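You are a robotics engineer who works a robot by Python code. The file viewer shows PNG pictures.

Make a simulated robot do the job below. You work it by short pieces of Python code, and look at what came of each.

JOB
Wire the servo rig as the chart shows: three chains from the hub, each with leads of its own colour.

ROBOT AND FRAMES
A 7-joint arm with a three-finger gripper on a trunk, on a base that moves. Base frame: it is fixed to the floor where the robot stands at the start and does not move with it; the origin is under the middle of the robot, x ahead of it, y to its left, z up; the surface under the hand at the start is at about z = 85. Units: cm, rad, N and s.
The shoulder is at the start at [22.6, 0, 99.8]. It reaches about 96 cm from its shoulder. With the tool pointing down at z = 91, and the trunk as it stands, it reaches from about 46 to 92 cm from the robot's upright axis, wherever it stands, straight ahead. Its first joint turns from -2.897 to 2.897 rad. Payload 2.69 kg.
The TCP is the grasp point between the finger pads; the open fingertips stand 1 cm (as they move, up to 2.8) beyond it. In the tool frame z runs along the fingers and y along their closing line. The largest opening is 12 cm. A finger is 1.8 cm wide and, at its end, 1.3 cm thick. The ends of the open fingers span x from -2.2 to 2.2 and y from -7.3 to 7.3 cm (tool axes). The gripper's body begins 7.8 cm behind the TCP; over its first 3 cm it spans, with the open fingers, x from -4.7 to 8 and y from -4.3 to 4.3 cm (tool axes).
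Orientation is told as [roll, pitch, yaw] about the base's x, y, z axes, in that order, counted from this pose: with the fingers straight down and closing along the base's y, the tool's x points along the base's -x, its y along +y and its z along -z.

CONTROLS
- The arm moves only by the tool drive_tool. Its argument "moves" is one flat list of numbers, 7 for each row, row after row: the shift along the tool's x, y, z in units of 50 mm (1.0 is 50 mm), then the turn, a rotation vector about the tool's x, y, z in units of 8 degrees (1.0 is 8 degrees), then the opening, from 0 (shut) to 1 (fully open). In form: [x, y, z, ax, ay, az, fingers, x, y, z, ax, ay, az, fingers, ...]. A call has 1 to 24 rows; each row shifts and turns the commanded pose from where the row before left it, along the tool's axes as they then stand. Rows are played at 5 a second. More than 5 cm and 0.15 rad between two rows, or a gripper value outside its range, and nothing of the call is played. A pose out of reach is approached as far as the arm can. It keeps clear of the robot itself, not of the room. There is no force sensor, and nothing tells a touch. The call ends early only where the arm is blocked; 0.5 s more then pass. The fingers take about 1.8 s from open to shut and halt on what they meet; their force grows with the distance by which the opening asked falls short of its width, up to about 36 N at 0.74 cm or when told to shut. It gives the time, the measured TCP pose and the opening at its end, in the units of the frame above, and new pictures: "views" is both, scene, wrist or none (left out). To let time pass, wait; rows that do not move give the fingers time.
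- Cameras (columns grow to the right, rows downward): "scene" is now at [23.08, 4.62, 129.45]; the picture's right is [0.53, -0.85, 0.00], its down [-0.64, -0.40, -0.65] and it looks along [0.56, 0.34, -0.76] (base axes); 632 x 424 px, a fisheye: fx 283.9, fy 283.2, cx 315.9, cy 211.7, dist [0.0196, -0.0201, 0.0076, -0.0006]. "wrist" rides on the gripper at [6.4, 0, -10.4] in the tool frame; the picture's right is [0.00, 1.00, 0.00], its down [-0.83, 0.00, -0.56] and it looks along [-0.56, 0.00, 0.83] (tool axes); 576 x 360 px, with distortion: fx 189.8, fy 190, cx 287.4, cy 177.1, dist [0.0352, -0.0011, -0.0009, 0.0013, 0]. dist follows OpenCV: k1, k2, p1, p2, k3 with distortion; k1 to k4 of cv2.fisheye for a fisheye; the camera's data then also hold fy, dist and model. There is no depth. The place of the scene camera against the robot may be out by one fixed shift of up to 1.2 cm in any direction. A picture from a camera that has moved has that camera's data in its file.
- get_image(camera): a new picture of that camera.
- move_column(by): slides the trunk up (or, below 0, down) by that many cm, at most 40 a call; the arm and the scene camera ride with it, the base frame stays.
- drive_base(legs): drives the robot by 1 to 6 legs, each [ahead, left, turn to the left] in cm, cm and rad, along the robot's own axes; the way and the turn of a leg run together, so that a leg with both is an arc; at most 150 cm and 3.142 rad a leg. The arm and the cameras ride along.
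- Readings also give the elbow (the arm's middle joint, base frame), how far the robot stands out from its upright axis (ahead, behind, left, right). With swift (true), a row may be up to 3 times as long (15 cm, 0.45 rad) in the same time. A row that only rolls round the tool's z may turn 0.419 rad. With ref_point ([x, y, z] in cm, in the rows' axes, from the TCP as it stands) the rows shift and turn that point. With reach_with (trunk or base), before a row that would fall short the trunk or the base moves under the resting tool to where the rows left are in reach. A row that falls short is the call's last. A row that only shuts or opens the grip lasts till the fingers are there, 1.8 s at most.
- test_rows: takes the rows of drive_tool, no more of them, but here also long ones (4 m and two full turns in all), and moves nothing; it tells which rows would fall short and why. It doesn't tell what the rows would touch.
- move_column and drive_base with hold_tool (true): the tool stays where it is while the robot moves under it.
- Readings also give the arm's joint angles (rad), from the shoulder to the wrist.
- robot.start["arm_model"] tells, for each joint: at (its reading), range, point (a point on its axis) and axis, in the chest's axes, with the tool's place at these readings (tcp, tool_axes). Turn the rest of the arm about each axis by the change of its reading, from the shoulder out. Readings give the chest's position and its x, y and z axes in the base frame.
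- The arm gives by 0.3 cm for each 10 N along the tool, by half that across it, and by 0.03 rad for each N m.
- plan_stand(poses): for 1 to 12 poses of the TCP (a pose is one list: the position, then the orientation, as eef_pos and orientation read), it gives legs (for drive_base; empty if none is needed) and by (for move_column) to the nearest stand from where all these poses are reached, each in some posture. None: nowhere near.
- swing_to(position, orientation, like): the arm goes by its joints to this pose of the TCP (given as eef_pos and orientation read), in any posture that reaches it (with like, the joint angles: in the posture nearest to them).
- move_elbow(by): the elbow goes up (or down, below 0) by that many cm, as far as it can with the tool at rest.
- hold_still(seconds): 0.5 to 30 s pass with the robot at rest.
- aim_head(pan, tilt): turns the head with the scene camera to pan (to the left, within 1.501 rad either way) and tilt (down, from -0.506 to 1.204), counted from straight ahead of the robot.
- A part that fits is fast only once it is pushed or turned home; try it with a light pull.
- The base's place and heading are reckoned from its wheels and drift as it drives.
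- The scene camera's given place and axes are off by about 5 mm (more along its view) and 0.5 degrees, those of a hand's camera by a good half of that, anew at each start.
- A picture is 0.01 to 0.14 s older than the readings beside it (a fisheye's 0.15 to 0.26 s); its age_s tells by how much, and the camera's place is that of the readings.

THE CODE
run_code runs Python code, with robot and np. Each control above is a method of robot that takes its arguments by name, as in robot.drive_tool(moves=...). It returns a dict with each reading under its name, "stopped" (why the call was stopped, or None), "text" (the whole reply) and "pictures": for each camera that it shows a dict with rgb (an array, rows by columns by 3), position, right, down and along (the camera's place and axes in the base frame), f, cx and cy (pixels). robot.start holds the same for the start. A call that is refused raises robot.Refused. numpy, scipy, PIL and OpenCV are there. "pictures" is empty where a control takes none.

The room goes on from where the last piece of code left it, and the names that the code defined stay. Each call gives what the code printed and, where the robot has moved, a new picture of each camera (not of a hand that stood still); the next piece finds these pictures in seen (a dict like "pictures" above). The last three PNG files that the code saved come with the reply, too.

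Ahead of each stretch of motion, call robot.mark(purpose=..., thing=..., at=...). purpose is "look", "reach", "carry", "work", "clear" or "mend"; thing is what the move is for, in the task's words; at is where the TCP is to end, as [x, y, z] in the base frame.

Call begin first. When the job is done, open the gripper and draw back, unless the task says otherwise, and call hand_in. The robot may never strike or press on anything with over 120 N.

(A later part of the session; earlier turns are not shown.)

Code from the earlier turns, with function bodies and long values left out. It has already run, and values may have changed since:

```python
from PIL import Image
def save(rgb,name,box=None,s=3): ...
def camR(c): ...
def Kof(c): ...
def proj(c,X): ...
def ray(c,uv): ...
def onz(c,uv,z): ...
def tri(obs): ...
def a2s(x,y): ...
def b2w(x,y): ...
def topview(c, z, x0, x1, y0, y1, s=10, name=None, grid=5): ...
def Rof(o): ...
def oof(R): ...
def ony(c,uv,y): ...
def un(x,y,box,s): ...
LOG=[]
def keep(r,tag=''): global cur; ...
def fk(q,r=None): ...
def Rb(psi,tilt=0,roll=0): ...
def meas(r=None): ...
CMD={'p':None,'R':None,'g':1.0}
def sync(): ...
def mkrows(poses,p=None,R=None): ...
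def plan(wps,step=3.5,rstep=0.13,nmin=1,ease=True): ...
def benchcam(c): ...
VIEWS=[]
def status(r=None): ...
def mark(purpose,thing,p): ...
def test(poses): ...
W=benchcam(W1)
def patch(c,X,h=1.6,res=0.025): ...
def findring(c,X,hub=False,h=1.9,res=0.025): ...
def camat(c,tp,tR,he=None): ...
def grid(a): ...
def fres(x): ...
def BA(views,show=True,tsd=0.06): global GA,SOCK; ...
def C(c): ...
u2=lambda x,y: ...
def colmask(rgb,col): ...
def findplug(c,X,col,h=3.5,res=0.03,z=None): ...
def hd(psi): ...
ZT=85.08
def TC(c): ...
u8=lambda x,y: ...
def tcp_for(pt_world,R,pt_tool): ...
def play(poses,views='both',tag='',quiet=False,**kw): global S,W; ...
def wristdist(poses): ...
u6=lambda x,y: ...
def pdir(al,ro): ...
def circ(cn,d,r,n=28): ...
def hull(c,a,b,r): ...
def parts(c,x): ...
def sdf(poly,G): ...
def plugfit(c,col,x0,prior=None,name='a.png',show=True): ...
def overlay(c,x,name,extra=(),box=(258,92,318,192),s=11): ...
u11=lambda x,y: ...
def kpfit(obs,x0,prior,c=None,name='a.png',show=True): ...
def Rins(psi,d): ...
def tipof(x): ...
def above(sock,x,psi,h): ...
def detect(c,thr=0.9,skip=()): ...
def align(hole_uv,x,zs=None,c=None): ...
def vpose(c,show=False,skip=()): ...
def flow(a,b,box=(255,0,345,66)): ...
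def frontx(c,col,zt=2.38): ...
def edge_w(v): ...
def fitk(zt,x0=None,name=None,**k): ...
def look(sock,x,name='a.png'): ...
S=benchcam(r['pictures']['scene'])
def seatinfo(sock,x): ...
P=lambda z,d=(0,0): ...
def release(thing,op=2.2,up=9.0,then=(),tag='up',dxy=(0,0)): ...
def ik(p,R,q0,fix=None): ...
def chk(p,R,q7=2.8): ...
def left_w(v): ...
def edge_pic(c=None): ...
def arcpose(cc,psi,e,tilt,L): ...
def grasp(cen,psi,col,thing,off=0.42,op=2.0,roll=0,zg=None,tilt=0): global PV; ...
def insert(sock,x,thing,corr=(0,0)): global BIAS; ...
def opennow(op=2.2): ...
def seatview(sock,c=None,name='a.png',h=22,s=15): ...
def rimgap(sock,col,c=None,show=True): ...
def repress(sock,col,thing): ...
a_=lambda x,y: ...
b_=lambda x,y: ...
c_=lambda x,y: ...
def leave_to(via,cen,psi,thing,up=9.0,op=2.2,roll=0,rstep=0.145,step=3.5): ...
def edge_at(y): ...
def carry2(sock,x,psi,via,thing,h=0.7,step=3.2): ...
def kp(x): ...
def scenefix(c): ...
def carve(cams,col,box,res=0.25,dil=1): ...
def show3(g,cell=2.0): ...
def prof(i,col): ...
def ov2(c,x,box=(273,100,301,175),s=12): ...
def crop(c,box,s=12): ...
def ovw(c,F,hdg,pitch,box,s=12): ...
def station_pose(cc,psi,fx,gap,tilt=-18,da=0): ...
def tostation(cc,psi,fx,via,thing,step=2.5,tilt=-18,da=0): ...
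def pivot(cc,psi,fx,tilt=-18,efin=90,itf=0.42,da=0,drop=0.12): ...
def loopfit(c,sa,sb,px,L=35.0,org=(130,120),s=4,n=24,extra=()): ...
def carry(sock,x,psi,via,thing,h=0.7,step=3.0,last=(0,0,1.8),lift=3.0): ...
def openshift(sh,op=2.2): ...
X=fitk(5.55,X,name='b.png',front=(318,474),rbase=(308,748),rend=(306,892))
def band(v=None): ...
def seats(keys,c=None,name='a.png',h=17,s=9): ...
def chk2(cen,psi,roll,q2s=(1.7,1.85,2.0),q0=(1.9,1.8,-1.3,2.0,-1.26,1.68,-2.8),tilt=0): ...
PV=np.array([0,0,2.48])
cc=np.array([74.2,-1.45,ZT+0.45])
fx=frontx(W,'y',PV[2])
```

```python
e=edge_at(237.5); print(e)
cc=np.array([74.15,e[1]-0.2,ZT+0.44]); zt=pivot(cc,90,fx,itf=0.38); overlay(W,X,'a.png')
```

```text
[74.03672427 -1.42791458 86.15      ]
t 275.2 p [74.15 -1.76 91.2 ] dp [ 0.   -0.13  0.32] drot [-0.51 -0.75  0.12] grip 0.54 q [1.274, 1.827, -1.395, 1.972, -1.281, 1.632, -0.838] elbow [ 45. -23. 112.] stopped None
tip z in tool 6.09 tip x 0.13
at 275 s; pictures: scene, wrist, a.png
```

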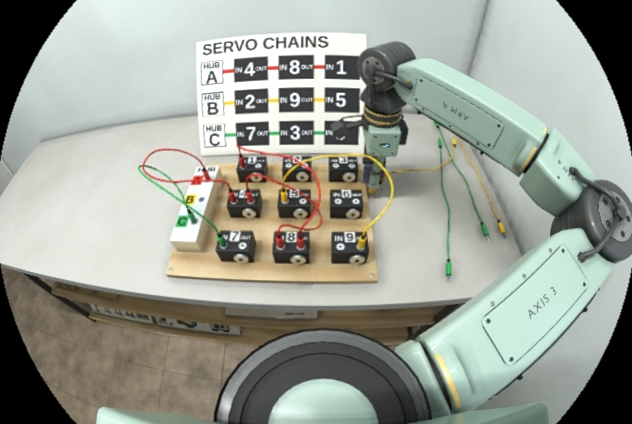

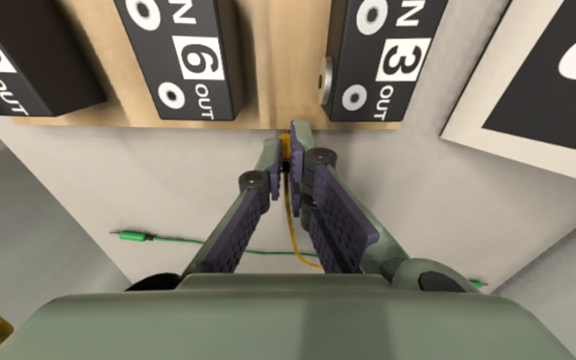

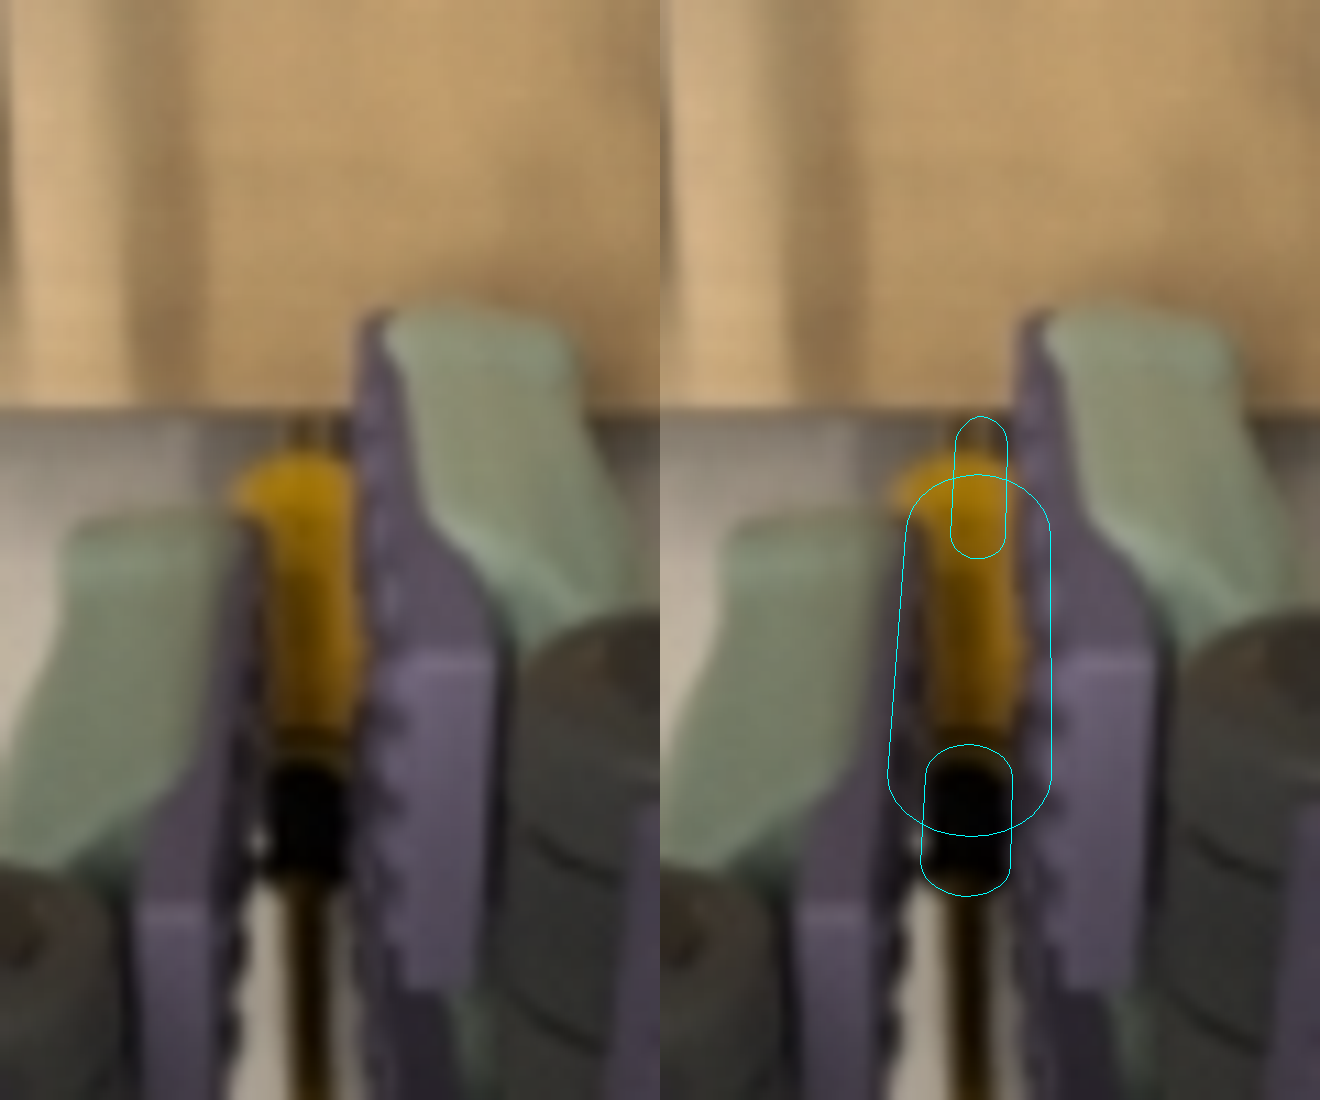

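```python
x=fitk(6.05,[-.5,0,5,30,0],name='a.png',front=(308,452),rbase=(308,765),rend=(307,885))
u=proj(scenefix(S),cc)[0]; save(S['rgb'],'b.png',(int(u[0])-20,int(u[1])-30,int(u[0])+40,int(u[1])+20),14)
```

```text
front [ 0.04 -0.08  4.84] alpha,rho [23.7 -0.3] sd [0.04 0.03 0.09 1.52 0.63] tip [ 0.6  -0.09  6.12] rear [-1.01 -0.07  2.46] res [ 0.  -0.3 -0.1 -2.9  0.1  3.3  0.9]
at 275 s; pictures: a.png, b.png
```

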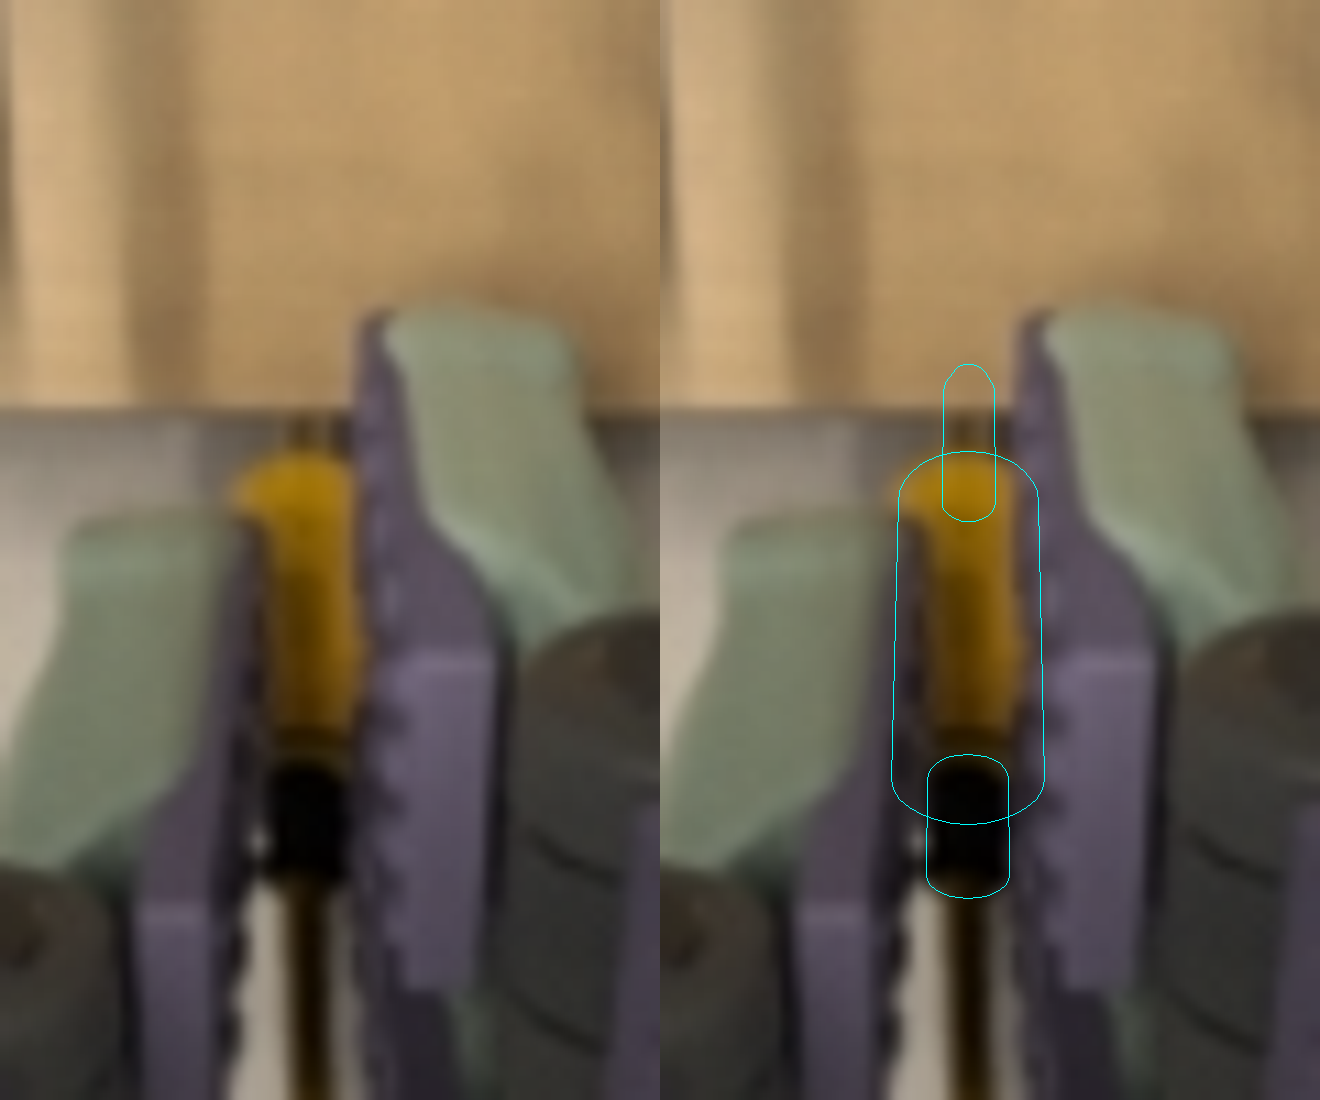

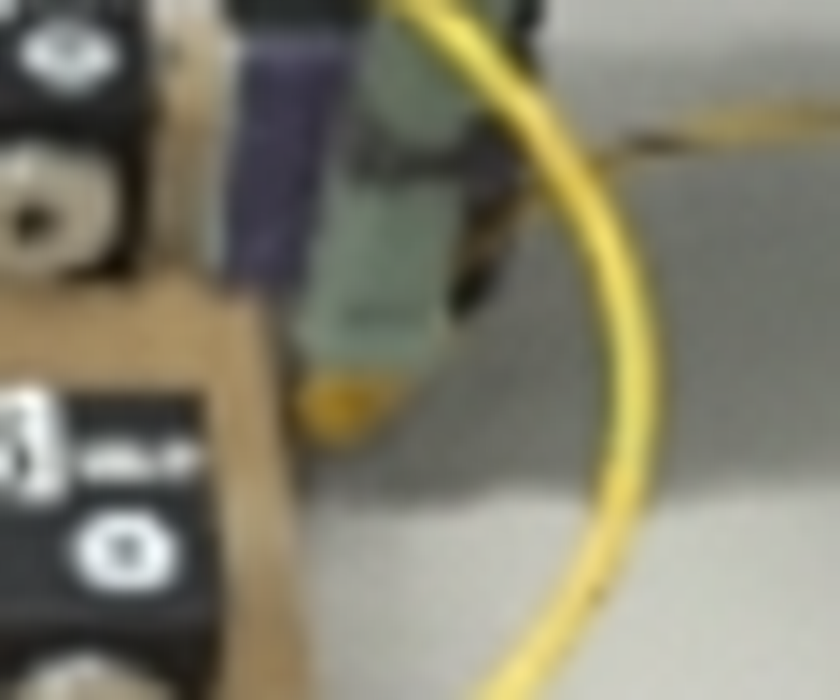

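```python
R=Rb(90); mark('mend','yellow lead, plug for 2 IN (lay down, grip deeper)',(74.15,-4.6,89.6)); g=CMD['g']
play([((74.15,-2.3,90.95),R,g),((74.15,-3.1,90.45),R,g),((74.15,-3.8,89.75),R,g),((74.15,-4.2,89.25),R,g),((74.15,-4.2,89.25),R,2.2/12),((74.15,-4.4,89.6),R,2.2/12)],tag='lay')
print(findplug(C(W),(74.1,-4.3,85.62),'y')); save(W['rgb'],'a.png',(188,40,388,240),3.5)
```

```text
t 277.3 p [74.2  -4.22 89.41] dp [ 0.05  0.18 -0.19] drot [-0.23 -0.17  0.07] grip 2.17 q [1.321, 1.792, -1.422, 1.965, -1.314, 1.618, -0.902] elbow [ 43. -24. 110.] stopped None
(array([73.87754803, -3.90994511, 85.62      ]), np.float64(76.55985097831878), np.float64(2.7486594747941515), np.float64(1.0460725750212487))
at 277 s; pictures: scene, wrist, a.png
```

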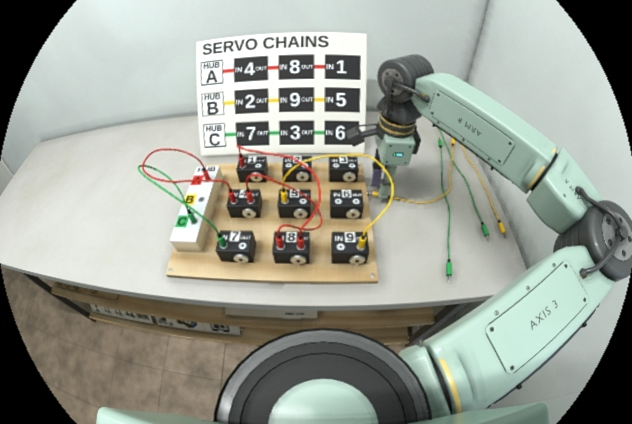

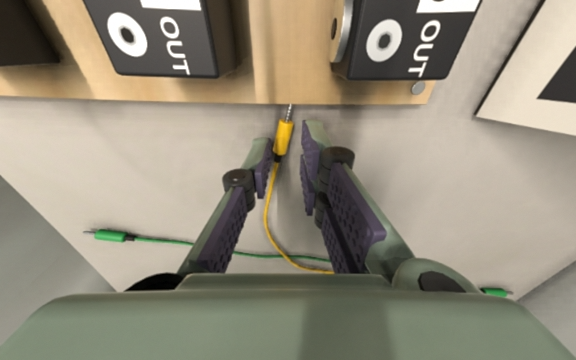

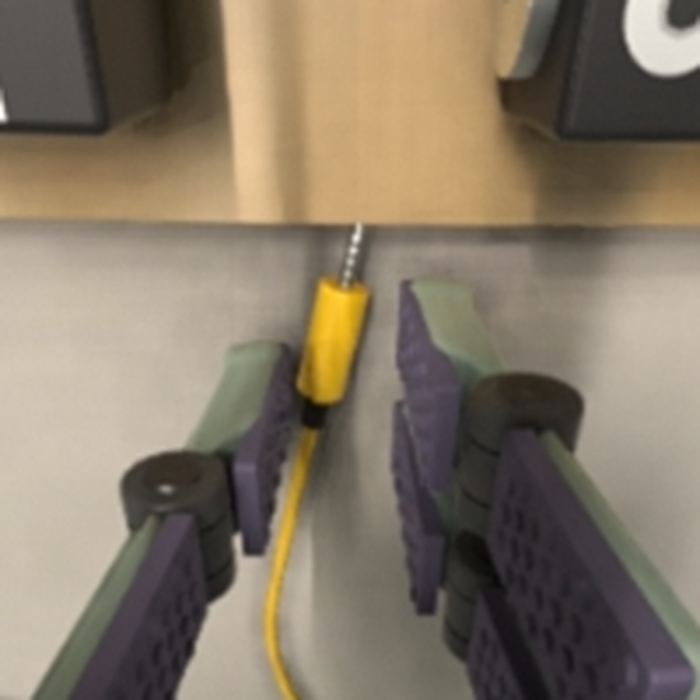

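```python
_mark=mark
def mark(purpose,thing,p): _mark('mend' if MEND else purpose,thing,p)
MEND=True
fx=grasp((73.88,-3.93),80,'y','yellow lead, plug for 2 IN',op=2.2,zg=88.0); print(PV)
assert 1.6<fx<2.15 and 0.95<cur['grip_width']<1.2
cc=np.array([74.1,-1.55,ZT+0.45]); tostation(cc,90,fx,[],'yellow lead, plug for 2 IN')
overlay(W,[fx-0.05,-0.03,PV[2],90,0],'a.png')
```

```text
t 278.3 p [73.85 -4.39 87.97] dp [ 0.04 -0.04 -0.03] drot [ 0.23  0.11 -0.25] grip 2.17 q [1.332, 1.791, -1.456, 1.979, -1.321, 1.588, -0.737] elbow [ 43. -24. 110.] stopped None
t 279.5 p [73.71 -4.39 87.95] dp [-0.1  -0.04 -0.05] drot [ 0.11  0.11 -0.25] grip 1.07 q [1.332, 1.791, -1.456, 1.983, -1.321, 1.588, -0.737] elbow [ 43. -24. 110.] stopped None
front x 1.94 TCP z 87.95
[0.   0.   2.31]
4 (np.float64(44.0), np.float64(45.4))
t 280.9 p [74.2  -4.45 88.65] dp [ 0.06 -0.05 -0.06] drot [ 0.   -0.28  0.01] grip 1.07 q [1.199, 1.925, -1.539, 2.032, -1.456, 1.677, -0.75] elbow [ 47. -21. 115.] stopped None
tip centre [74.16 -2.16 85.46] [74.1  -1.55 85.53] edge in picture [74.17 -1.25 86.15]
at 281 s; pictures: scene, wrist, b.png, a.png
```

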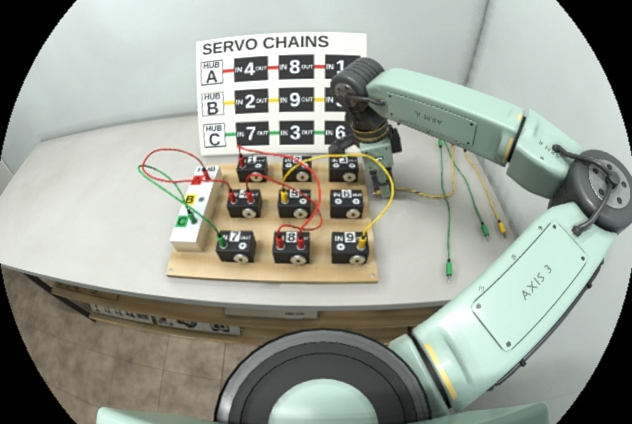

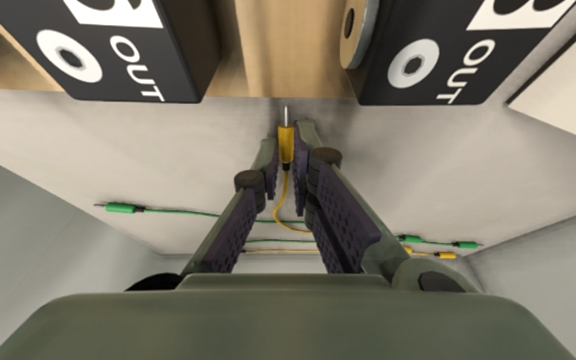

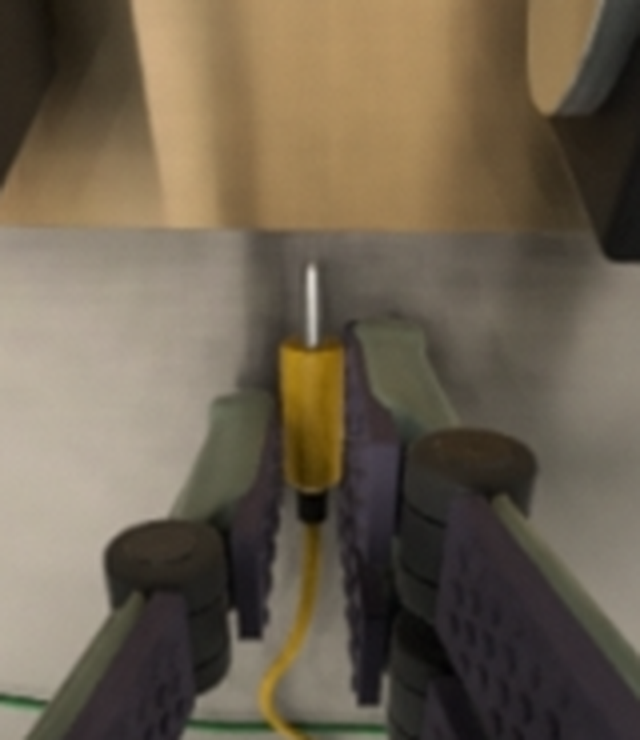

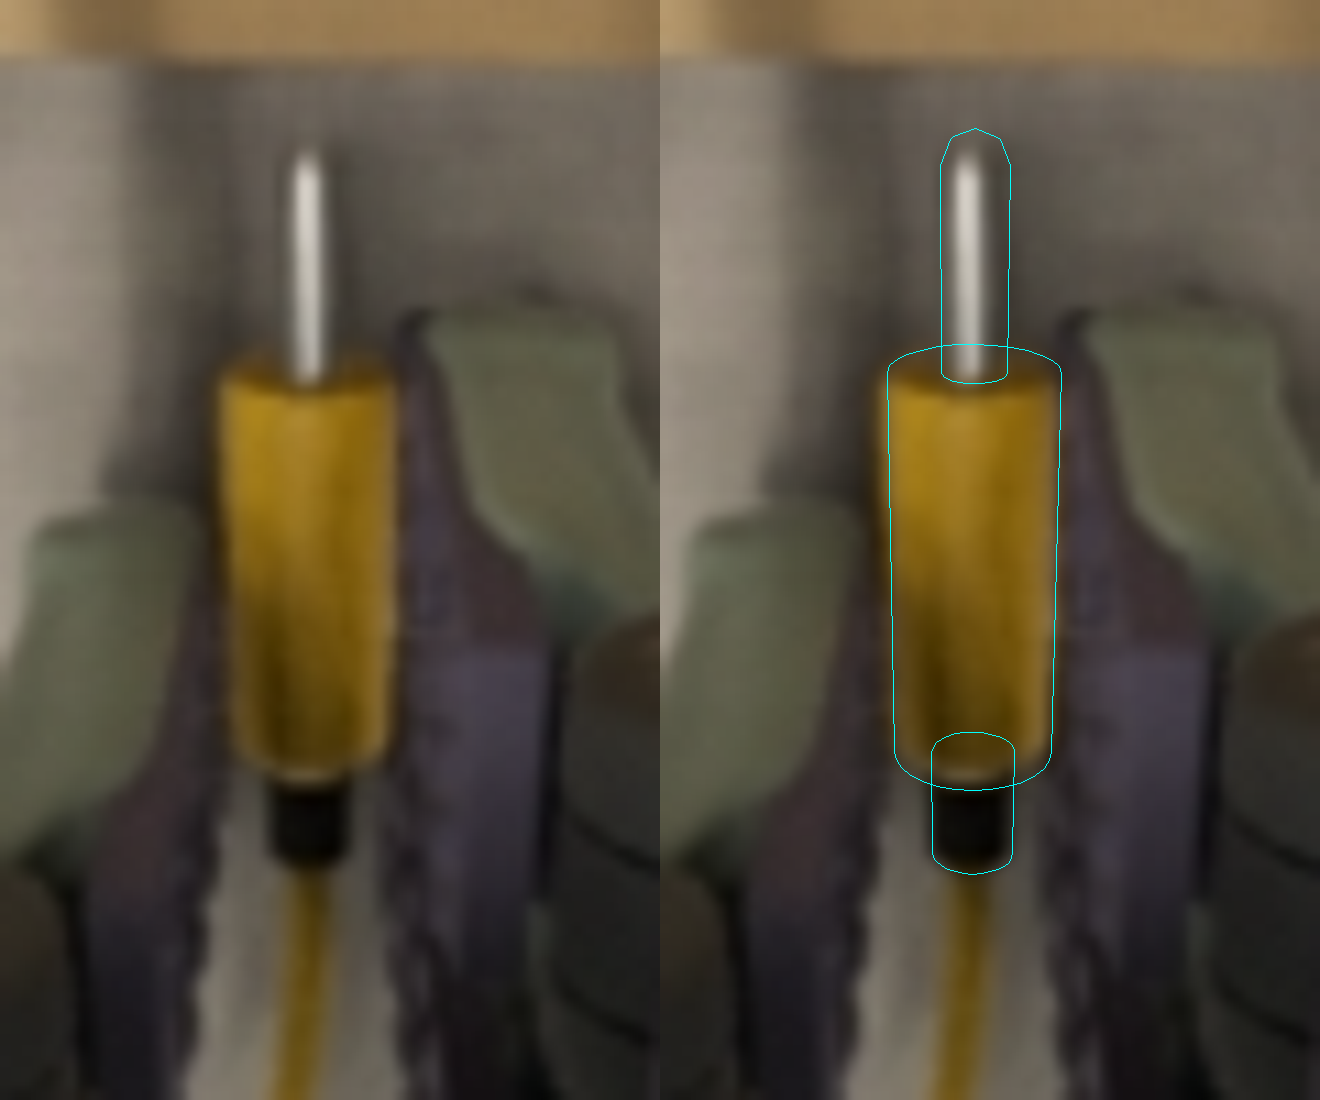

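```python
e=edge_at(230.5); print(e); fx=1.91
cc=np.array([74.15,e[1]-0.2,ZT+0.44]); zt=pivot(cc,90,fx,itf=0.38); overlay(W,X,'a.png'); MEND=False
```

```text
[74.17379329 -1.25175234 86.15      ]
t 283.3 p [74.19 -1.39 91.01] dp [0.04 0.07 0.34] drot [-0.06 -0.11  0.12] grip 1.07 q [1.271, 1.824, -1.398, 1.972, -1.272, 1.627, -0.834] elbow [ 45. -23. 112.] stopped None
tip z in tool 5.9 tip x -0.07
at 283 s; pictures: scene, wrist, a.png
```

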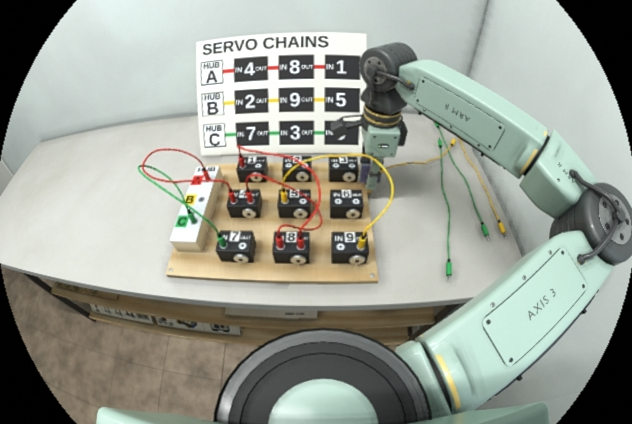

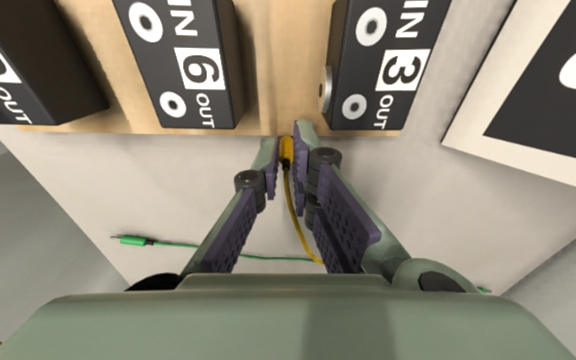

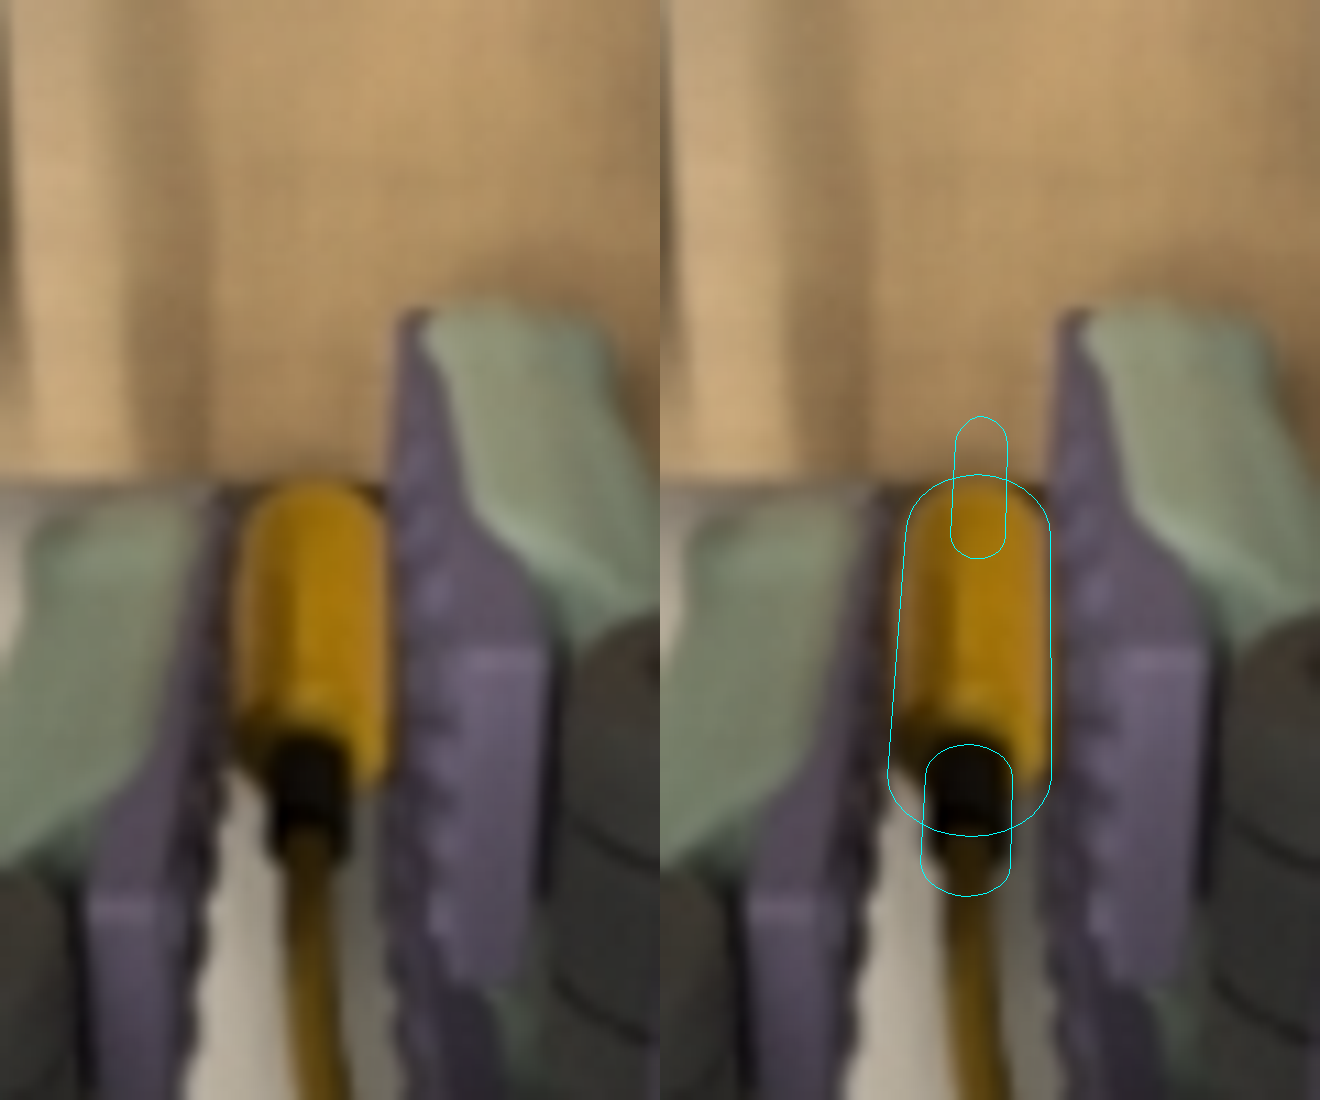

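```python
X=fitk(5.75,X,name=None,front=(318,478),rbase=(308,728),rend=(308,868))
Pr2,cst=loopfit(scenefix(S),'8out','1in',[(682,530),(700,495),(735,460),(757,400),(755,340),(725,280),(660,232),(580,215),(500,203),(450,192),(435,186),(440,215)],org=(130,100),L=34); print(Pr2[::2].round(1))
carry('2in',X,90,[((75.0,-0.3,97.2),90),((78.2,9,98.2),None)],'yellow lead, plug for 2 IN'); save(S['rgb'],'b.png',(130,100,500,290),3.6)
```

```text
front [-0.08 -0.01  4.38] alpha,rho [9.1 0.9] sd [0.04 0.03 0.08 0.94 0.61] tip [0.14 0.01 5.77] rear [-0.5  -0.05  1.82] res [-0.1  0.1  0.4 -1.  -0.3  1.   0.2]
[[58.  12.1 93.5]
 [58.6 11.1 96.1]
 [60.   9.5 97.8]
 [62.5  9.1 98.9]
 [65.3  9.5 98.8]
 [67.9 10.5 98.3]
 [70.3 11.9 97.8]
 [72.2 14.  97.4]
 [73.6 16.4 96.9]
 [74.8 18.9 96.5]
 [75.9 21.4 96. ]
 [77.4 23.8 95.5]
 [78.1 25.4 93.5]]
(np.float64(45.9), np.float64(52.0)) 11
t 286.0 p [78.08 16.24 96.36] dp [-0.04  0.06 -0.14] drot [ 0.12  0.42 -0.21] grip 1.07 q [0.74, 2.016, -1.466, 1.765, -1.175, 1.719, -0.527] elbow [ 58. -10. 118.] stopped None
pre2in 5 [ 0.105 -0.028 -0.053] [-0.0006 -0.0012  0.002 ] cost 2.5
predicted hole at [315. 422.]
at 286 s; pictures: scene, wrist, a.png, b.png
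```

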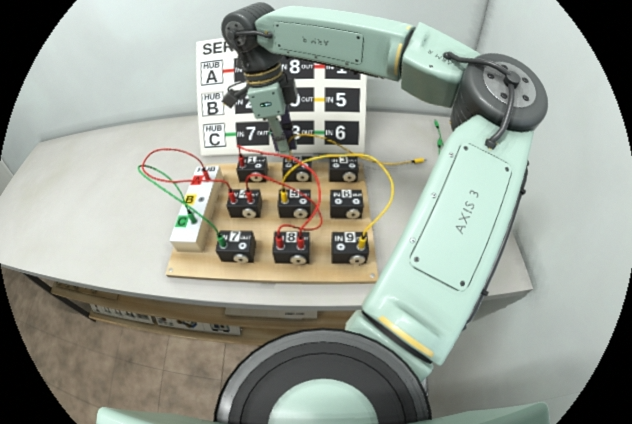

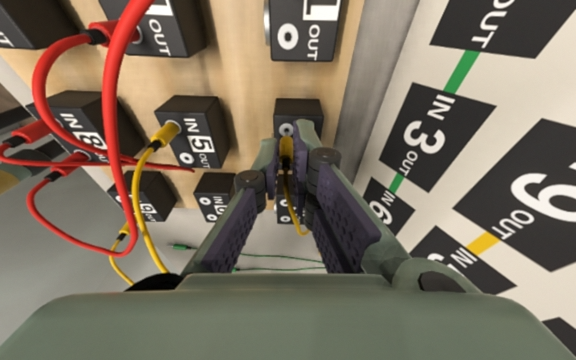

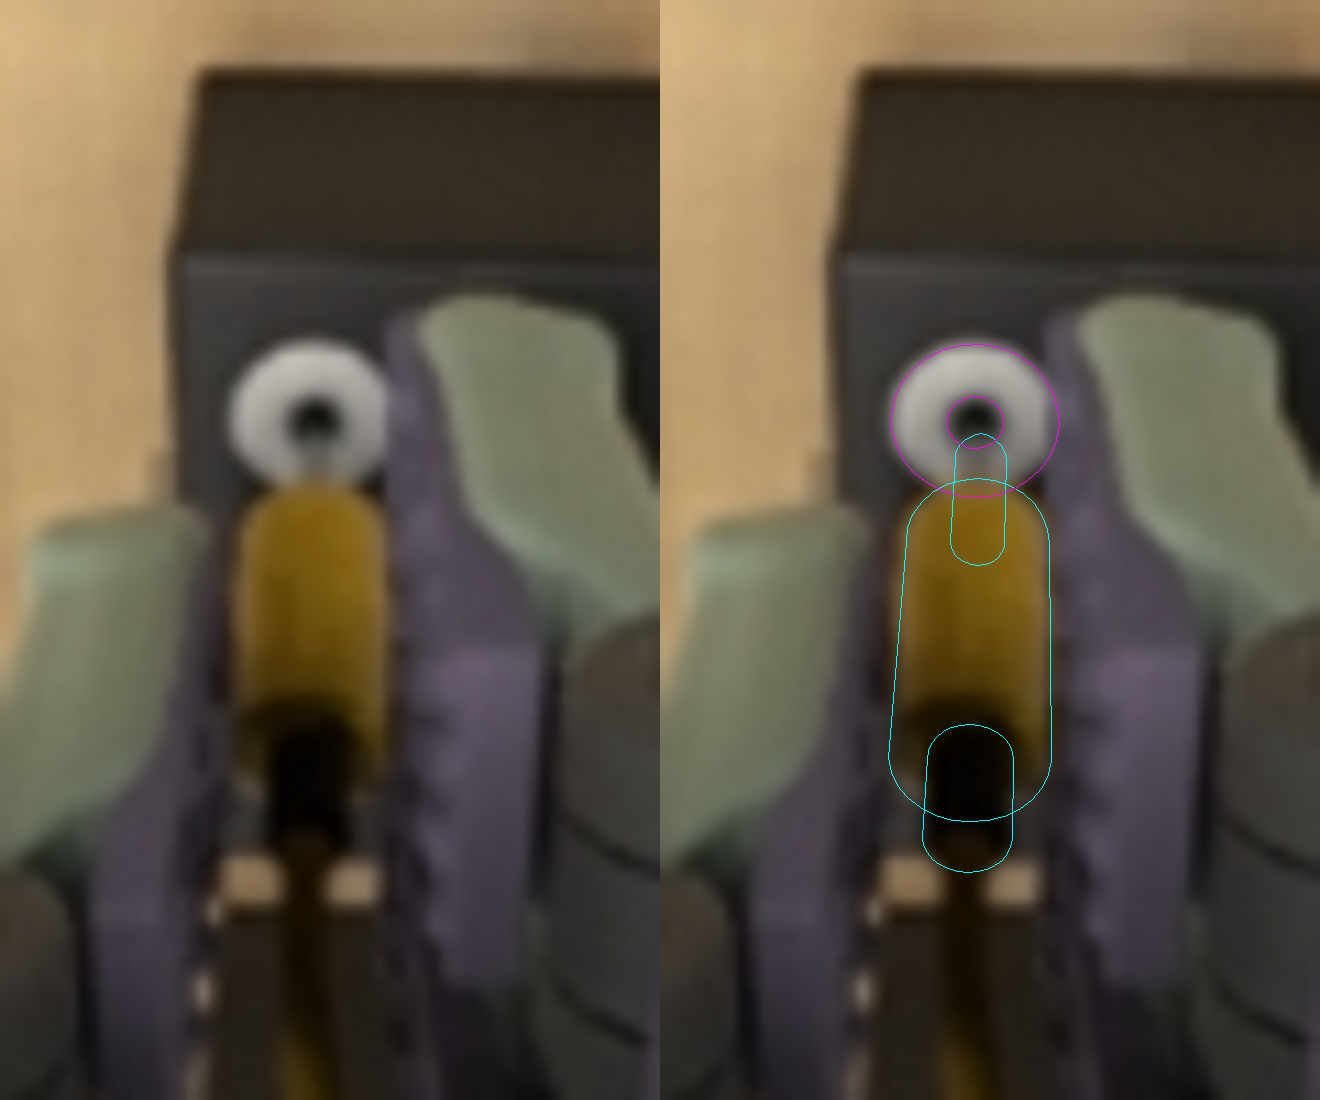

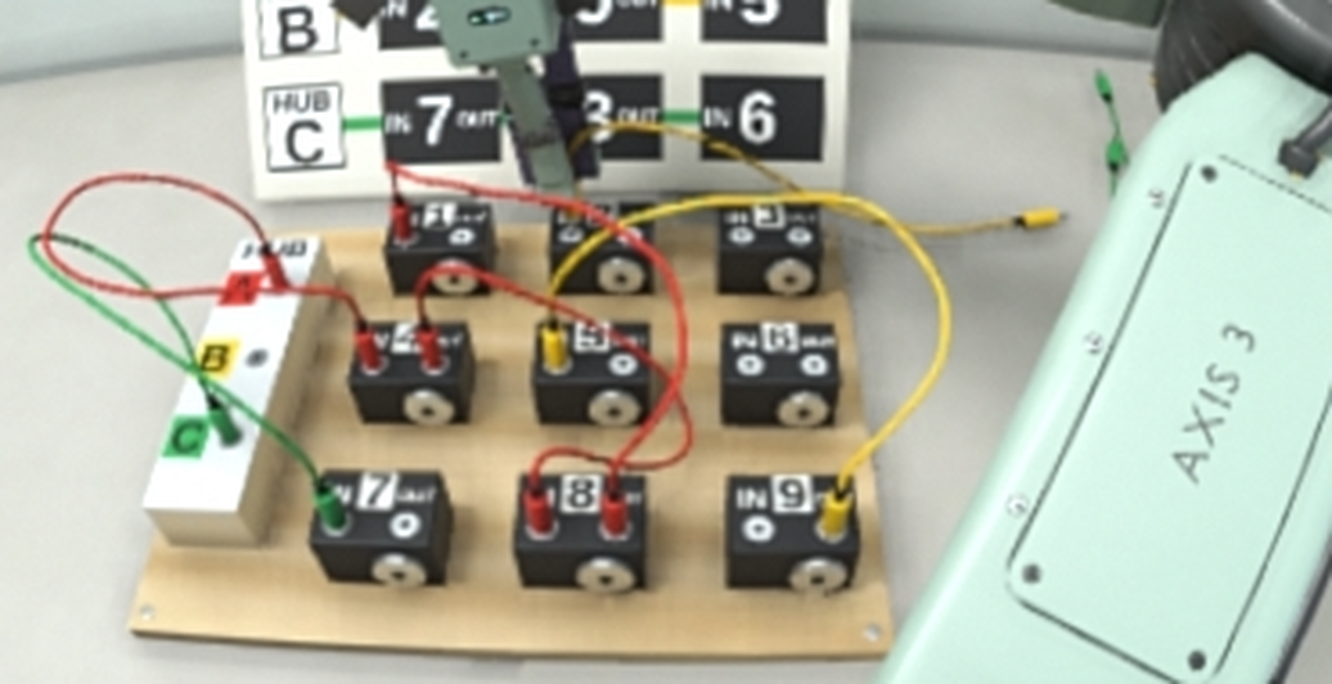

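```python
insert('2in',X,'yellow lead, plug into 2 IN'); rimgap('2in','y'); band(); rimgap('5in','y'); rimgap('8in','r'); rimgap('8out','r'); rimgap('9out','y')
Sf=scenefix(S); print(findplug(Sf,(86,-16,85.62),'y')); topview(Sf,85.62,74,100,-30,-2,s=24,name='b.png',grid=2)
```

```text
move [-0.06 -0.07 -0.5 ] lean [-0.1  0.4]
tip rel [ 0.01 -0.   -0.43] lag 0.28
t 288.0 p [78.02 16.16 94.79] dp [-0.05  0.06  0.98] drot [-0.41  0.31 -0.32] grip 1.07 q [0.74, 1.995, -1.489, 1.791, -1.204, 1.693, -0.515] elbow [ 58. -10. 117.] stopped None
tip rel [ 0.04  0.04 -1.06] G [ 35  60 112 125 111  85  79  81  80  78  78  78  78  77]
press N 37
in2 6 [ 0.104  0.019 -0.041] [-0.0002 -0.0005  0.0012] cost 2.8
predicted hole at [314. 521.]
rise at pull -0.006 0.01
2in pull rim height 0.3 lo,hi 3 79
[ 35  34  31  55 105 116  92  50  27  17  12  10  10]
5in pull rim height 0.22 lo,hi 3 99
8in pull rim height 0.2 lo,hi 6 80
8out pull rim height -0.6 lo,hi 104 89
9out pull rim height 0.18 lo,hi 9 106
(array([ 85.26920518, -15.96972274,  85.62      ]), np.float64(108.24567066131779), np.float64(2.657724294618987), np.float64(1.0681379049047433))
at 289 s; pictures: scene, wrist, a.png, b.png
```

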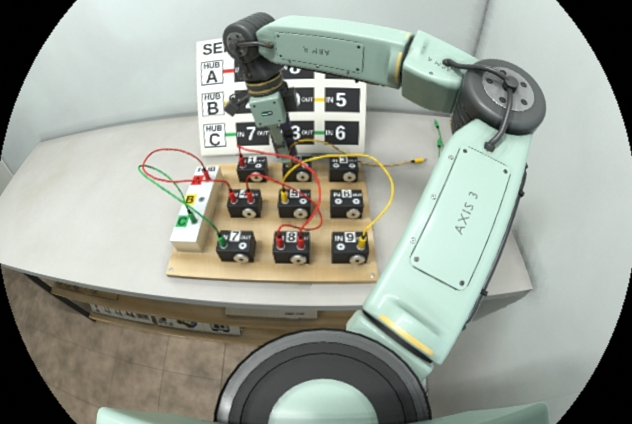

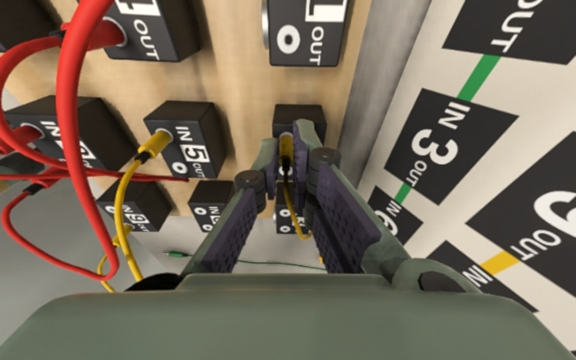

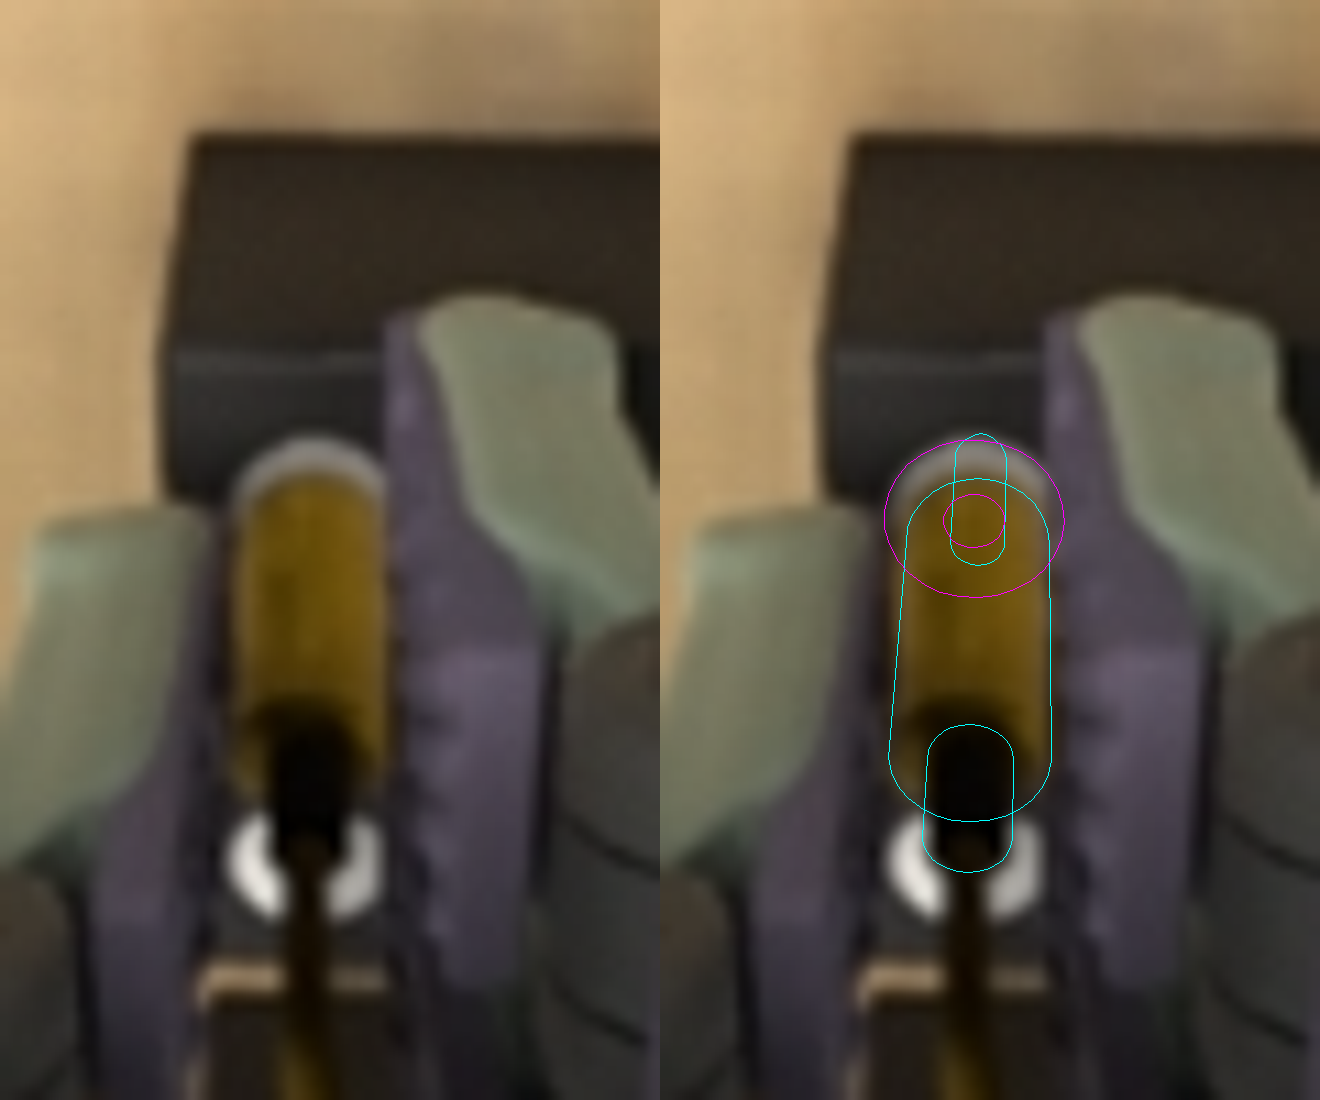

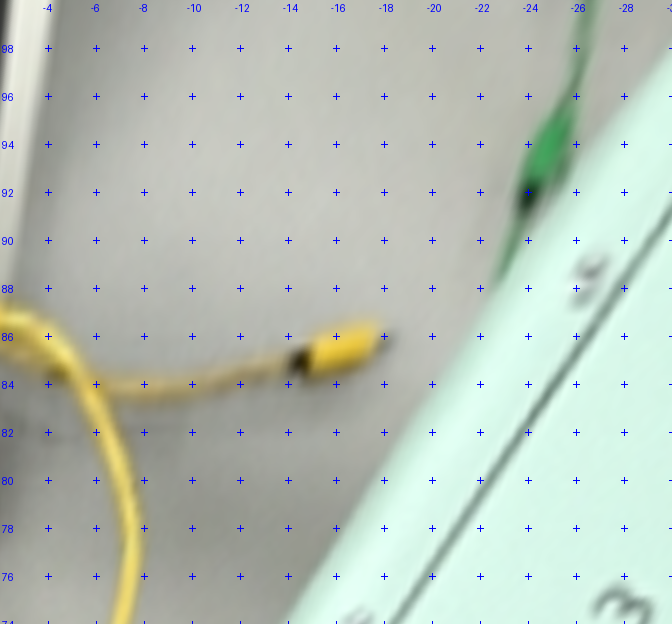

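```python
ims=[seatview('2in',VIEWS[-2],name=None,h=16,s=12),seatview('2in',name=None,h=16,s=12),seatview('9out',VIEWS[93],name=None,h=16,s=12)]
out=Image.new('RGB',(ims[0].width,sum(i.height for i in ims))); y=0
for i in ims: out.paste(i,(0,y)); y+=i.height
out.save('a.png')
for tag,r in LOG[-6:]: print(tag,meas(r)[0].round(2),r['t'])
```

```text
st0 [74.2  -4.45 88.65] 280.9
pv [74.19 -1.39 91.01] 283.3
pre2in [78.08 16.24 96.36] 286.0
in1 [78.04 16.29 95.44] 287.1
in2 [78.02 16.16 94.79] 288.0
pull [78.05 16.15 94.8 ] 288.5
at 289 s; pictures: a.png
```

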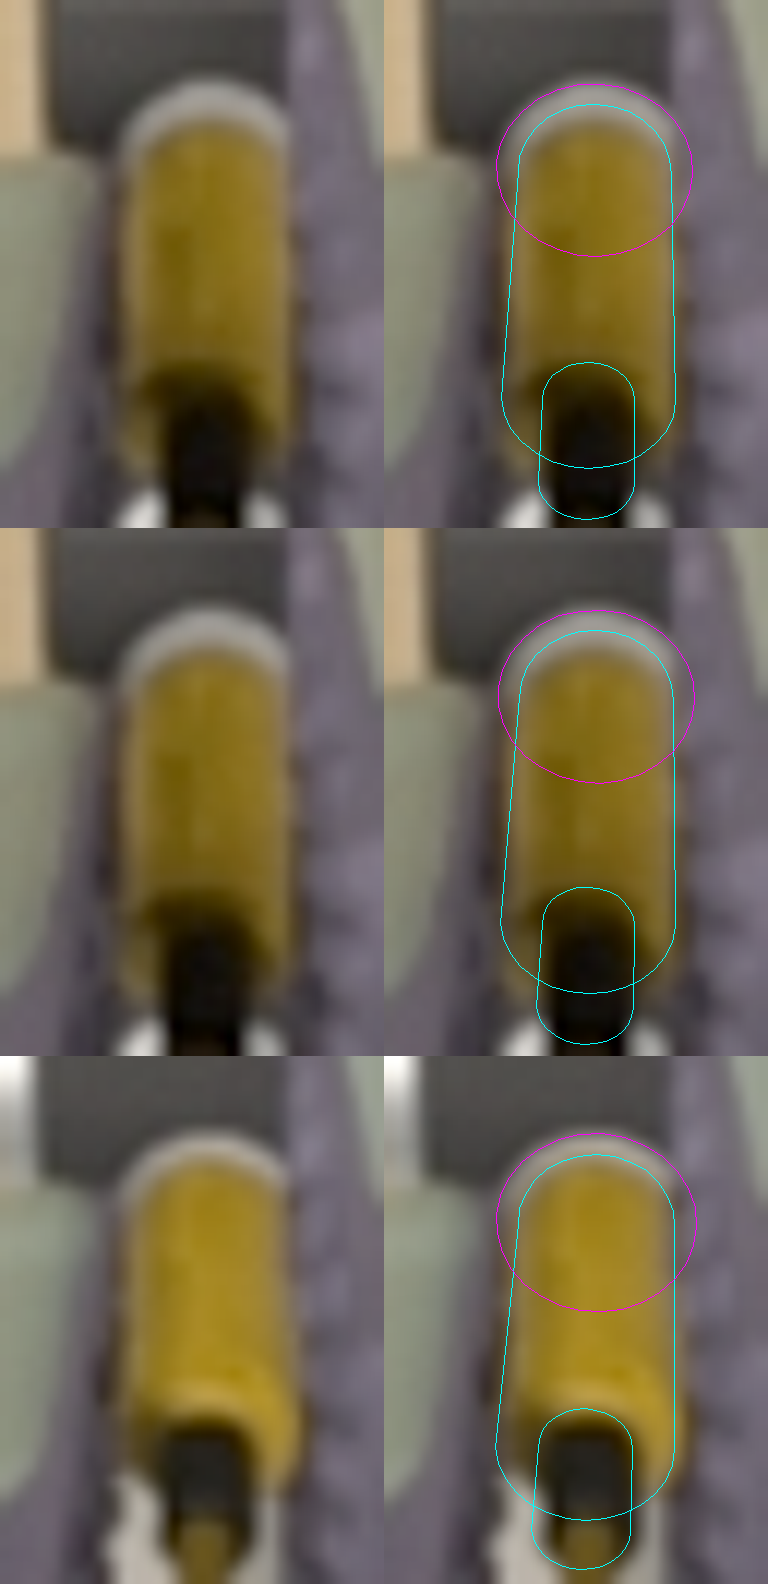

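```python
MEND=True; opennow(1.6); MEND=False; status(); rimgap('2in','y'); band(); seatview('2in',h=18,s=14)
```

```text
t 289.4 p [78.11 15.96 94.89] dp [ 0.05 -0.14 -0.04] drot [-0.11  0.48 -0.21] grip 1.6 q [0.749, 1.997, -1.484, 1.791, -1.197, 1.696, -0.517] elbow [ 58. -10. 117.] stopped None
2in open rim height 0.18 lo,hi 3 99
[ 45  96 128  83  38  22  17  16  15  14  14  13  13]
at 289 s; pictures: scene, wrist, a.png
```

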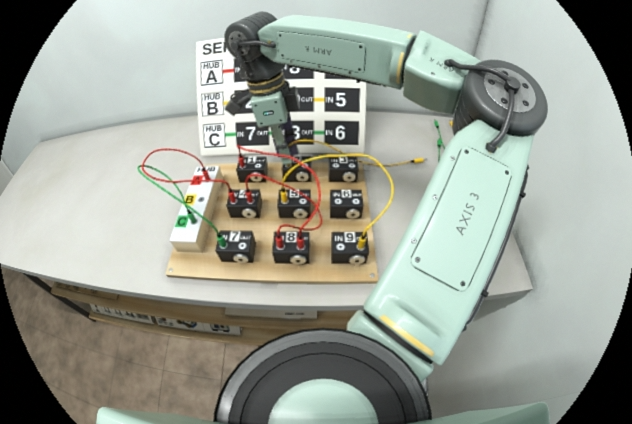

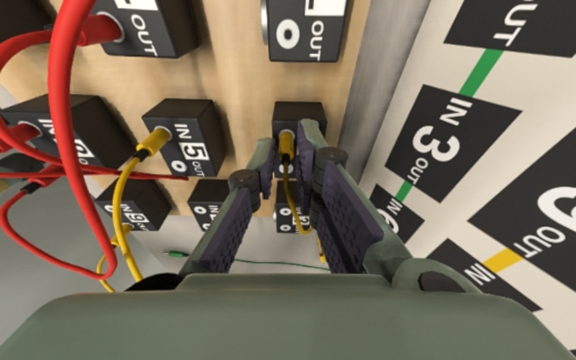

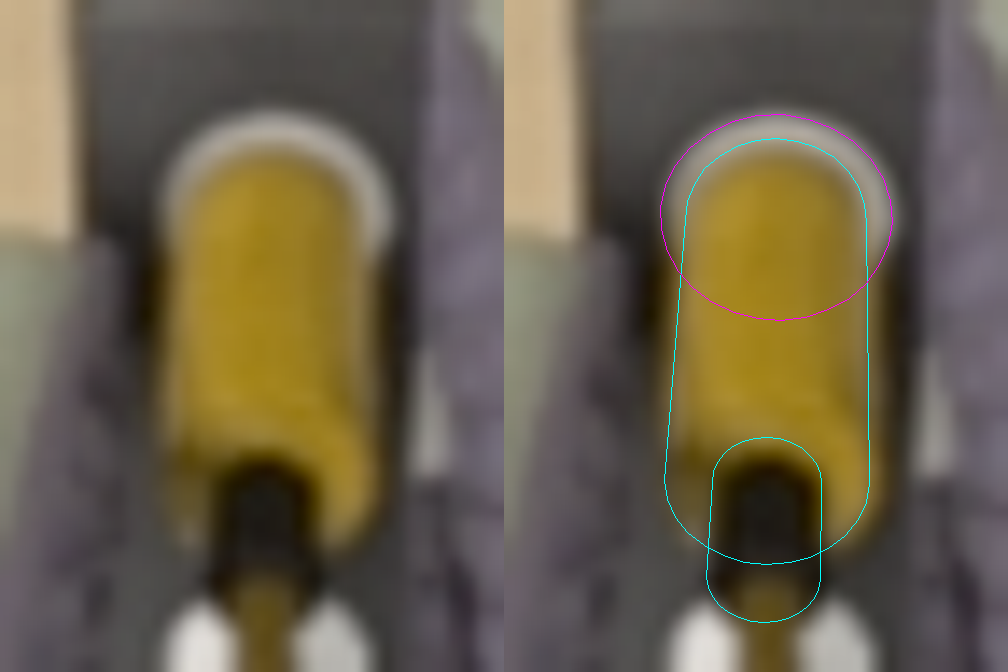

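```python
repress('2in','y','yellow lead, plug into 2 IN'); band(); seatview('2in',h=18,s=14)
```

```text
t 290.8 p [78.07 16.01 94.84] dp [ 0.01 -0.09  0.71] drot [-0.08  0.2   0.02] grip 1.07 q [0.744, 1.995, -1.489, 1.789, -1.201, 1.696, -0.515] elbow [ 58. -10. 117.] stopped None
sank 0.05 0.04
2in rg2 rim height 0.14 lo,hi 3 99
[36 56 97 98 52 24 16 13 13 11  9  8  9]
at 291 s; pictures: scene, wrist, a.png
```

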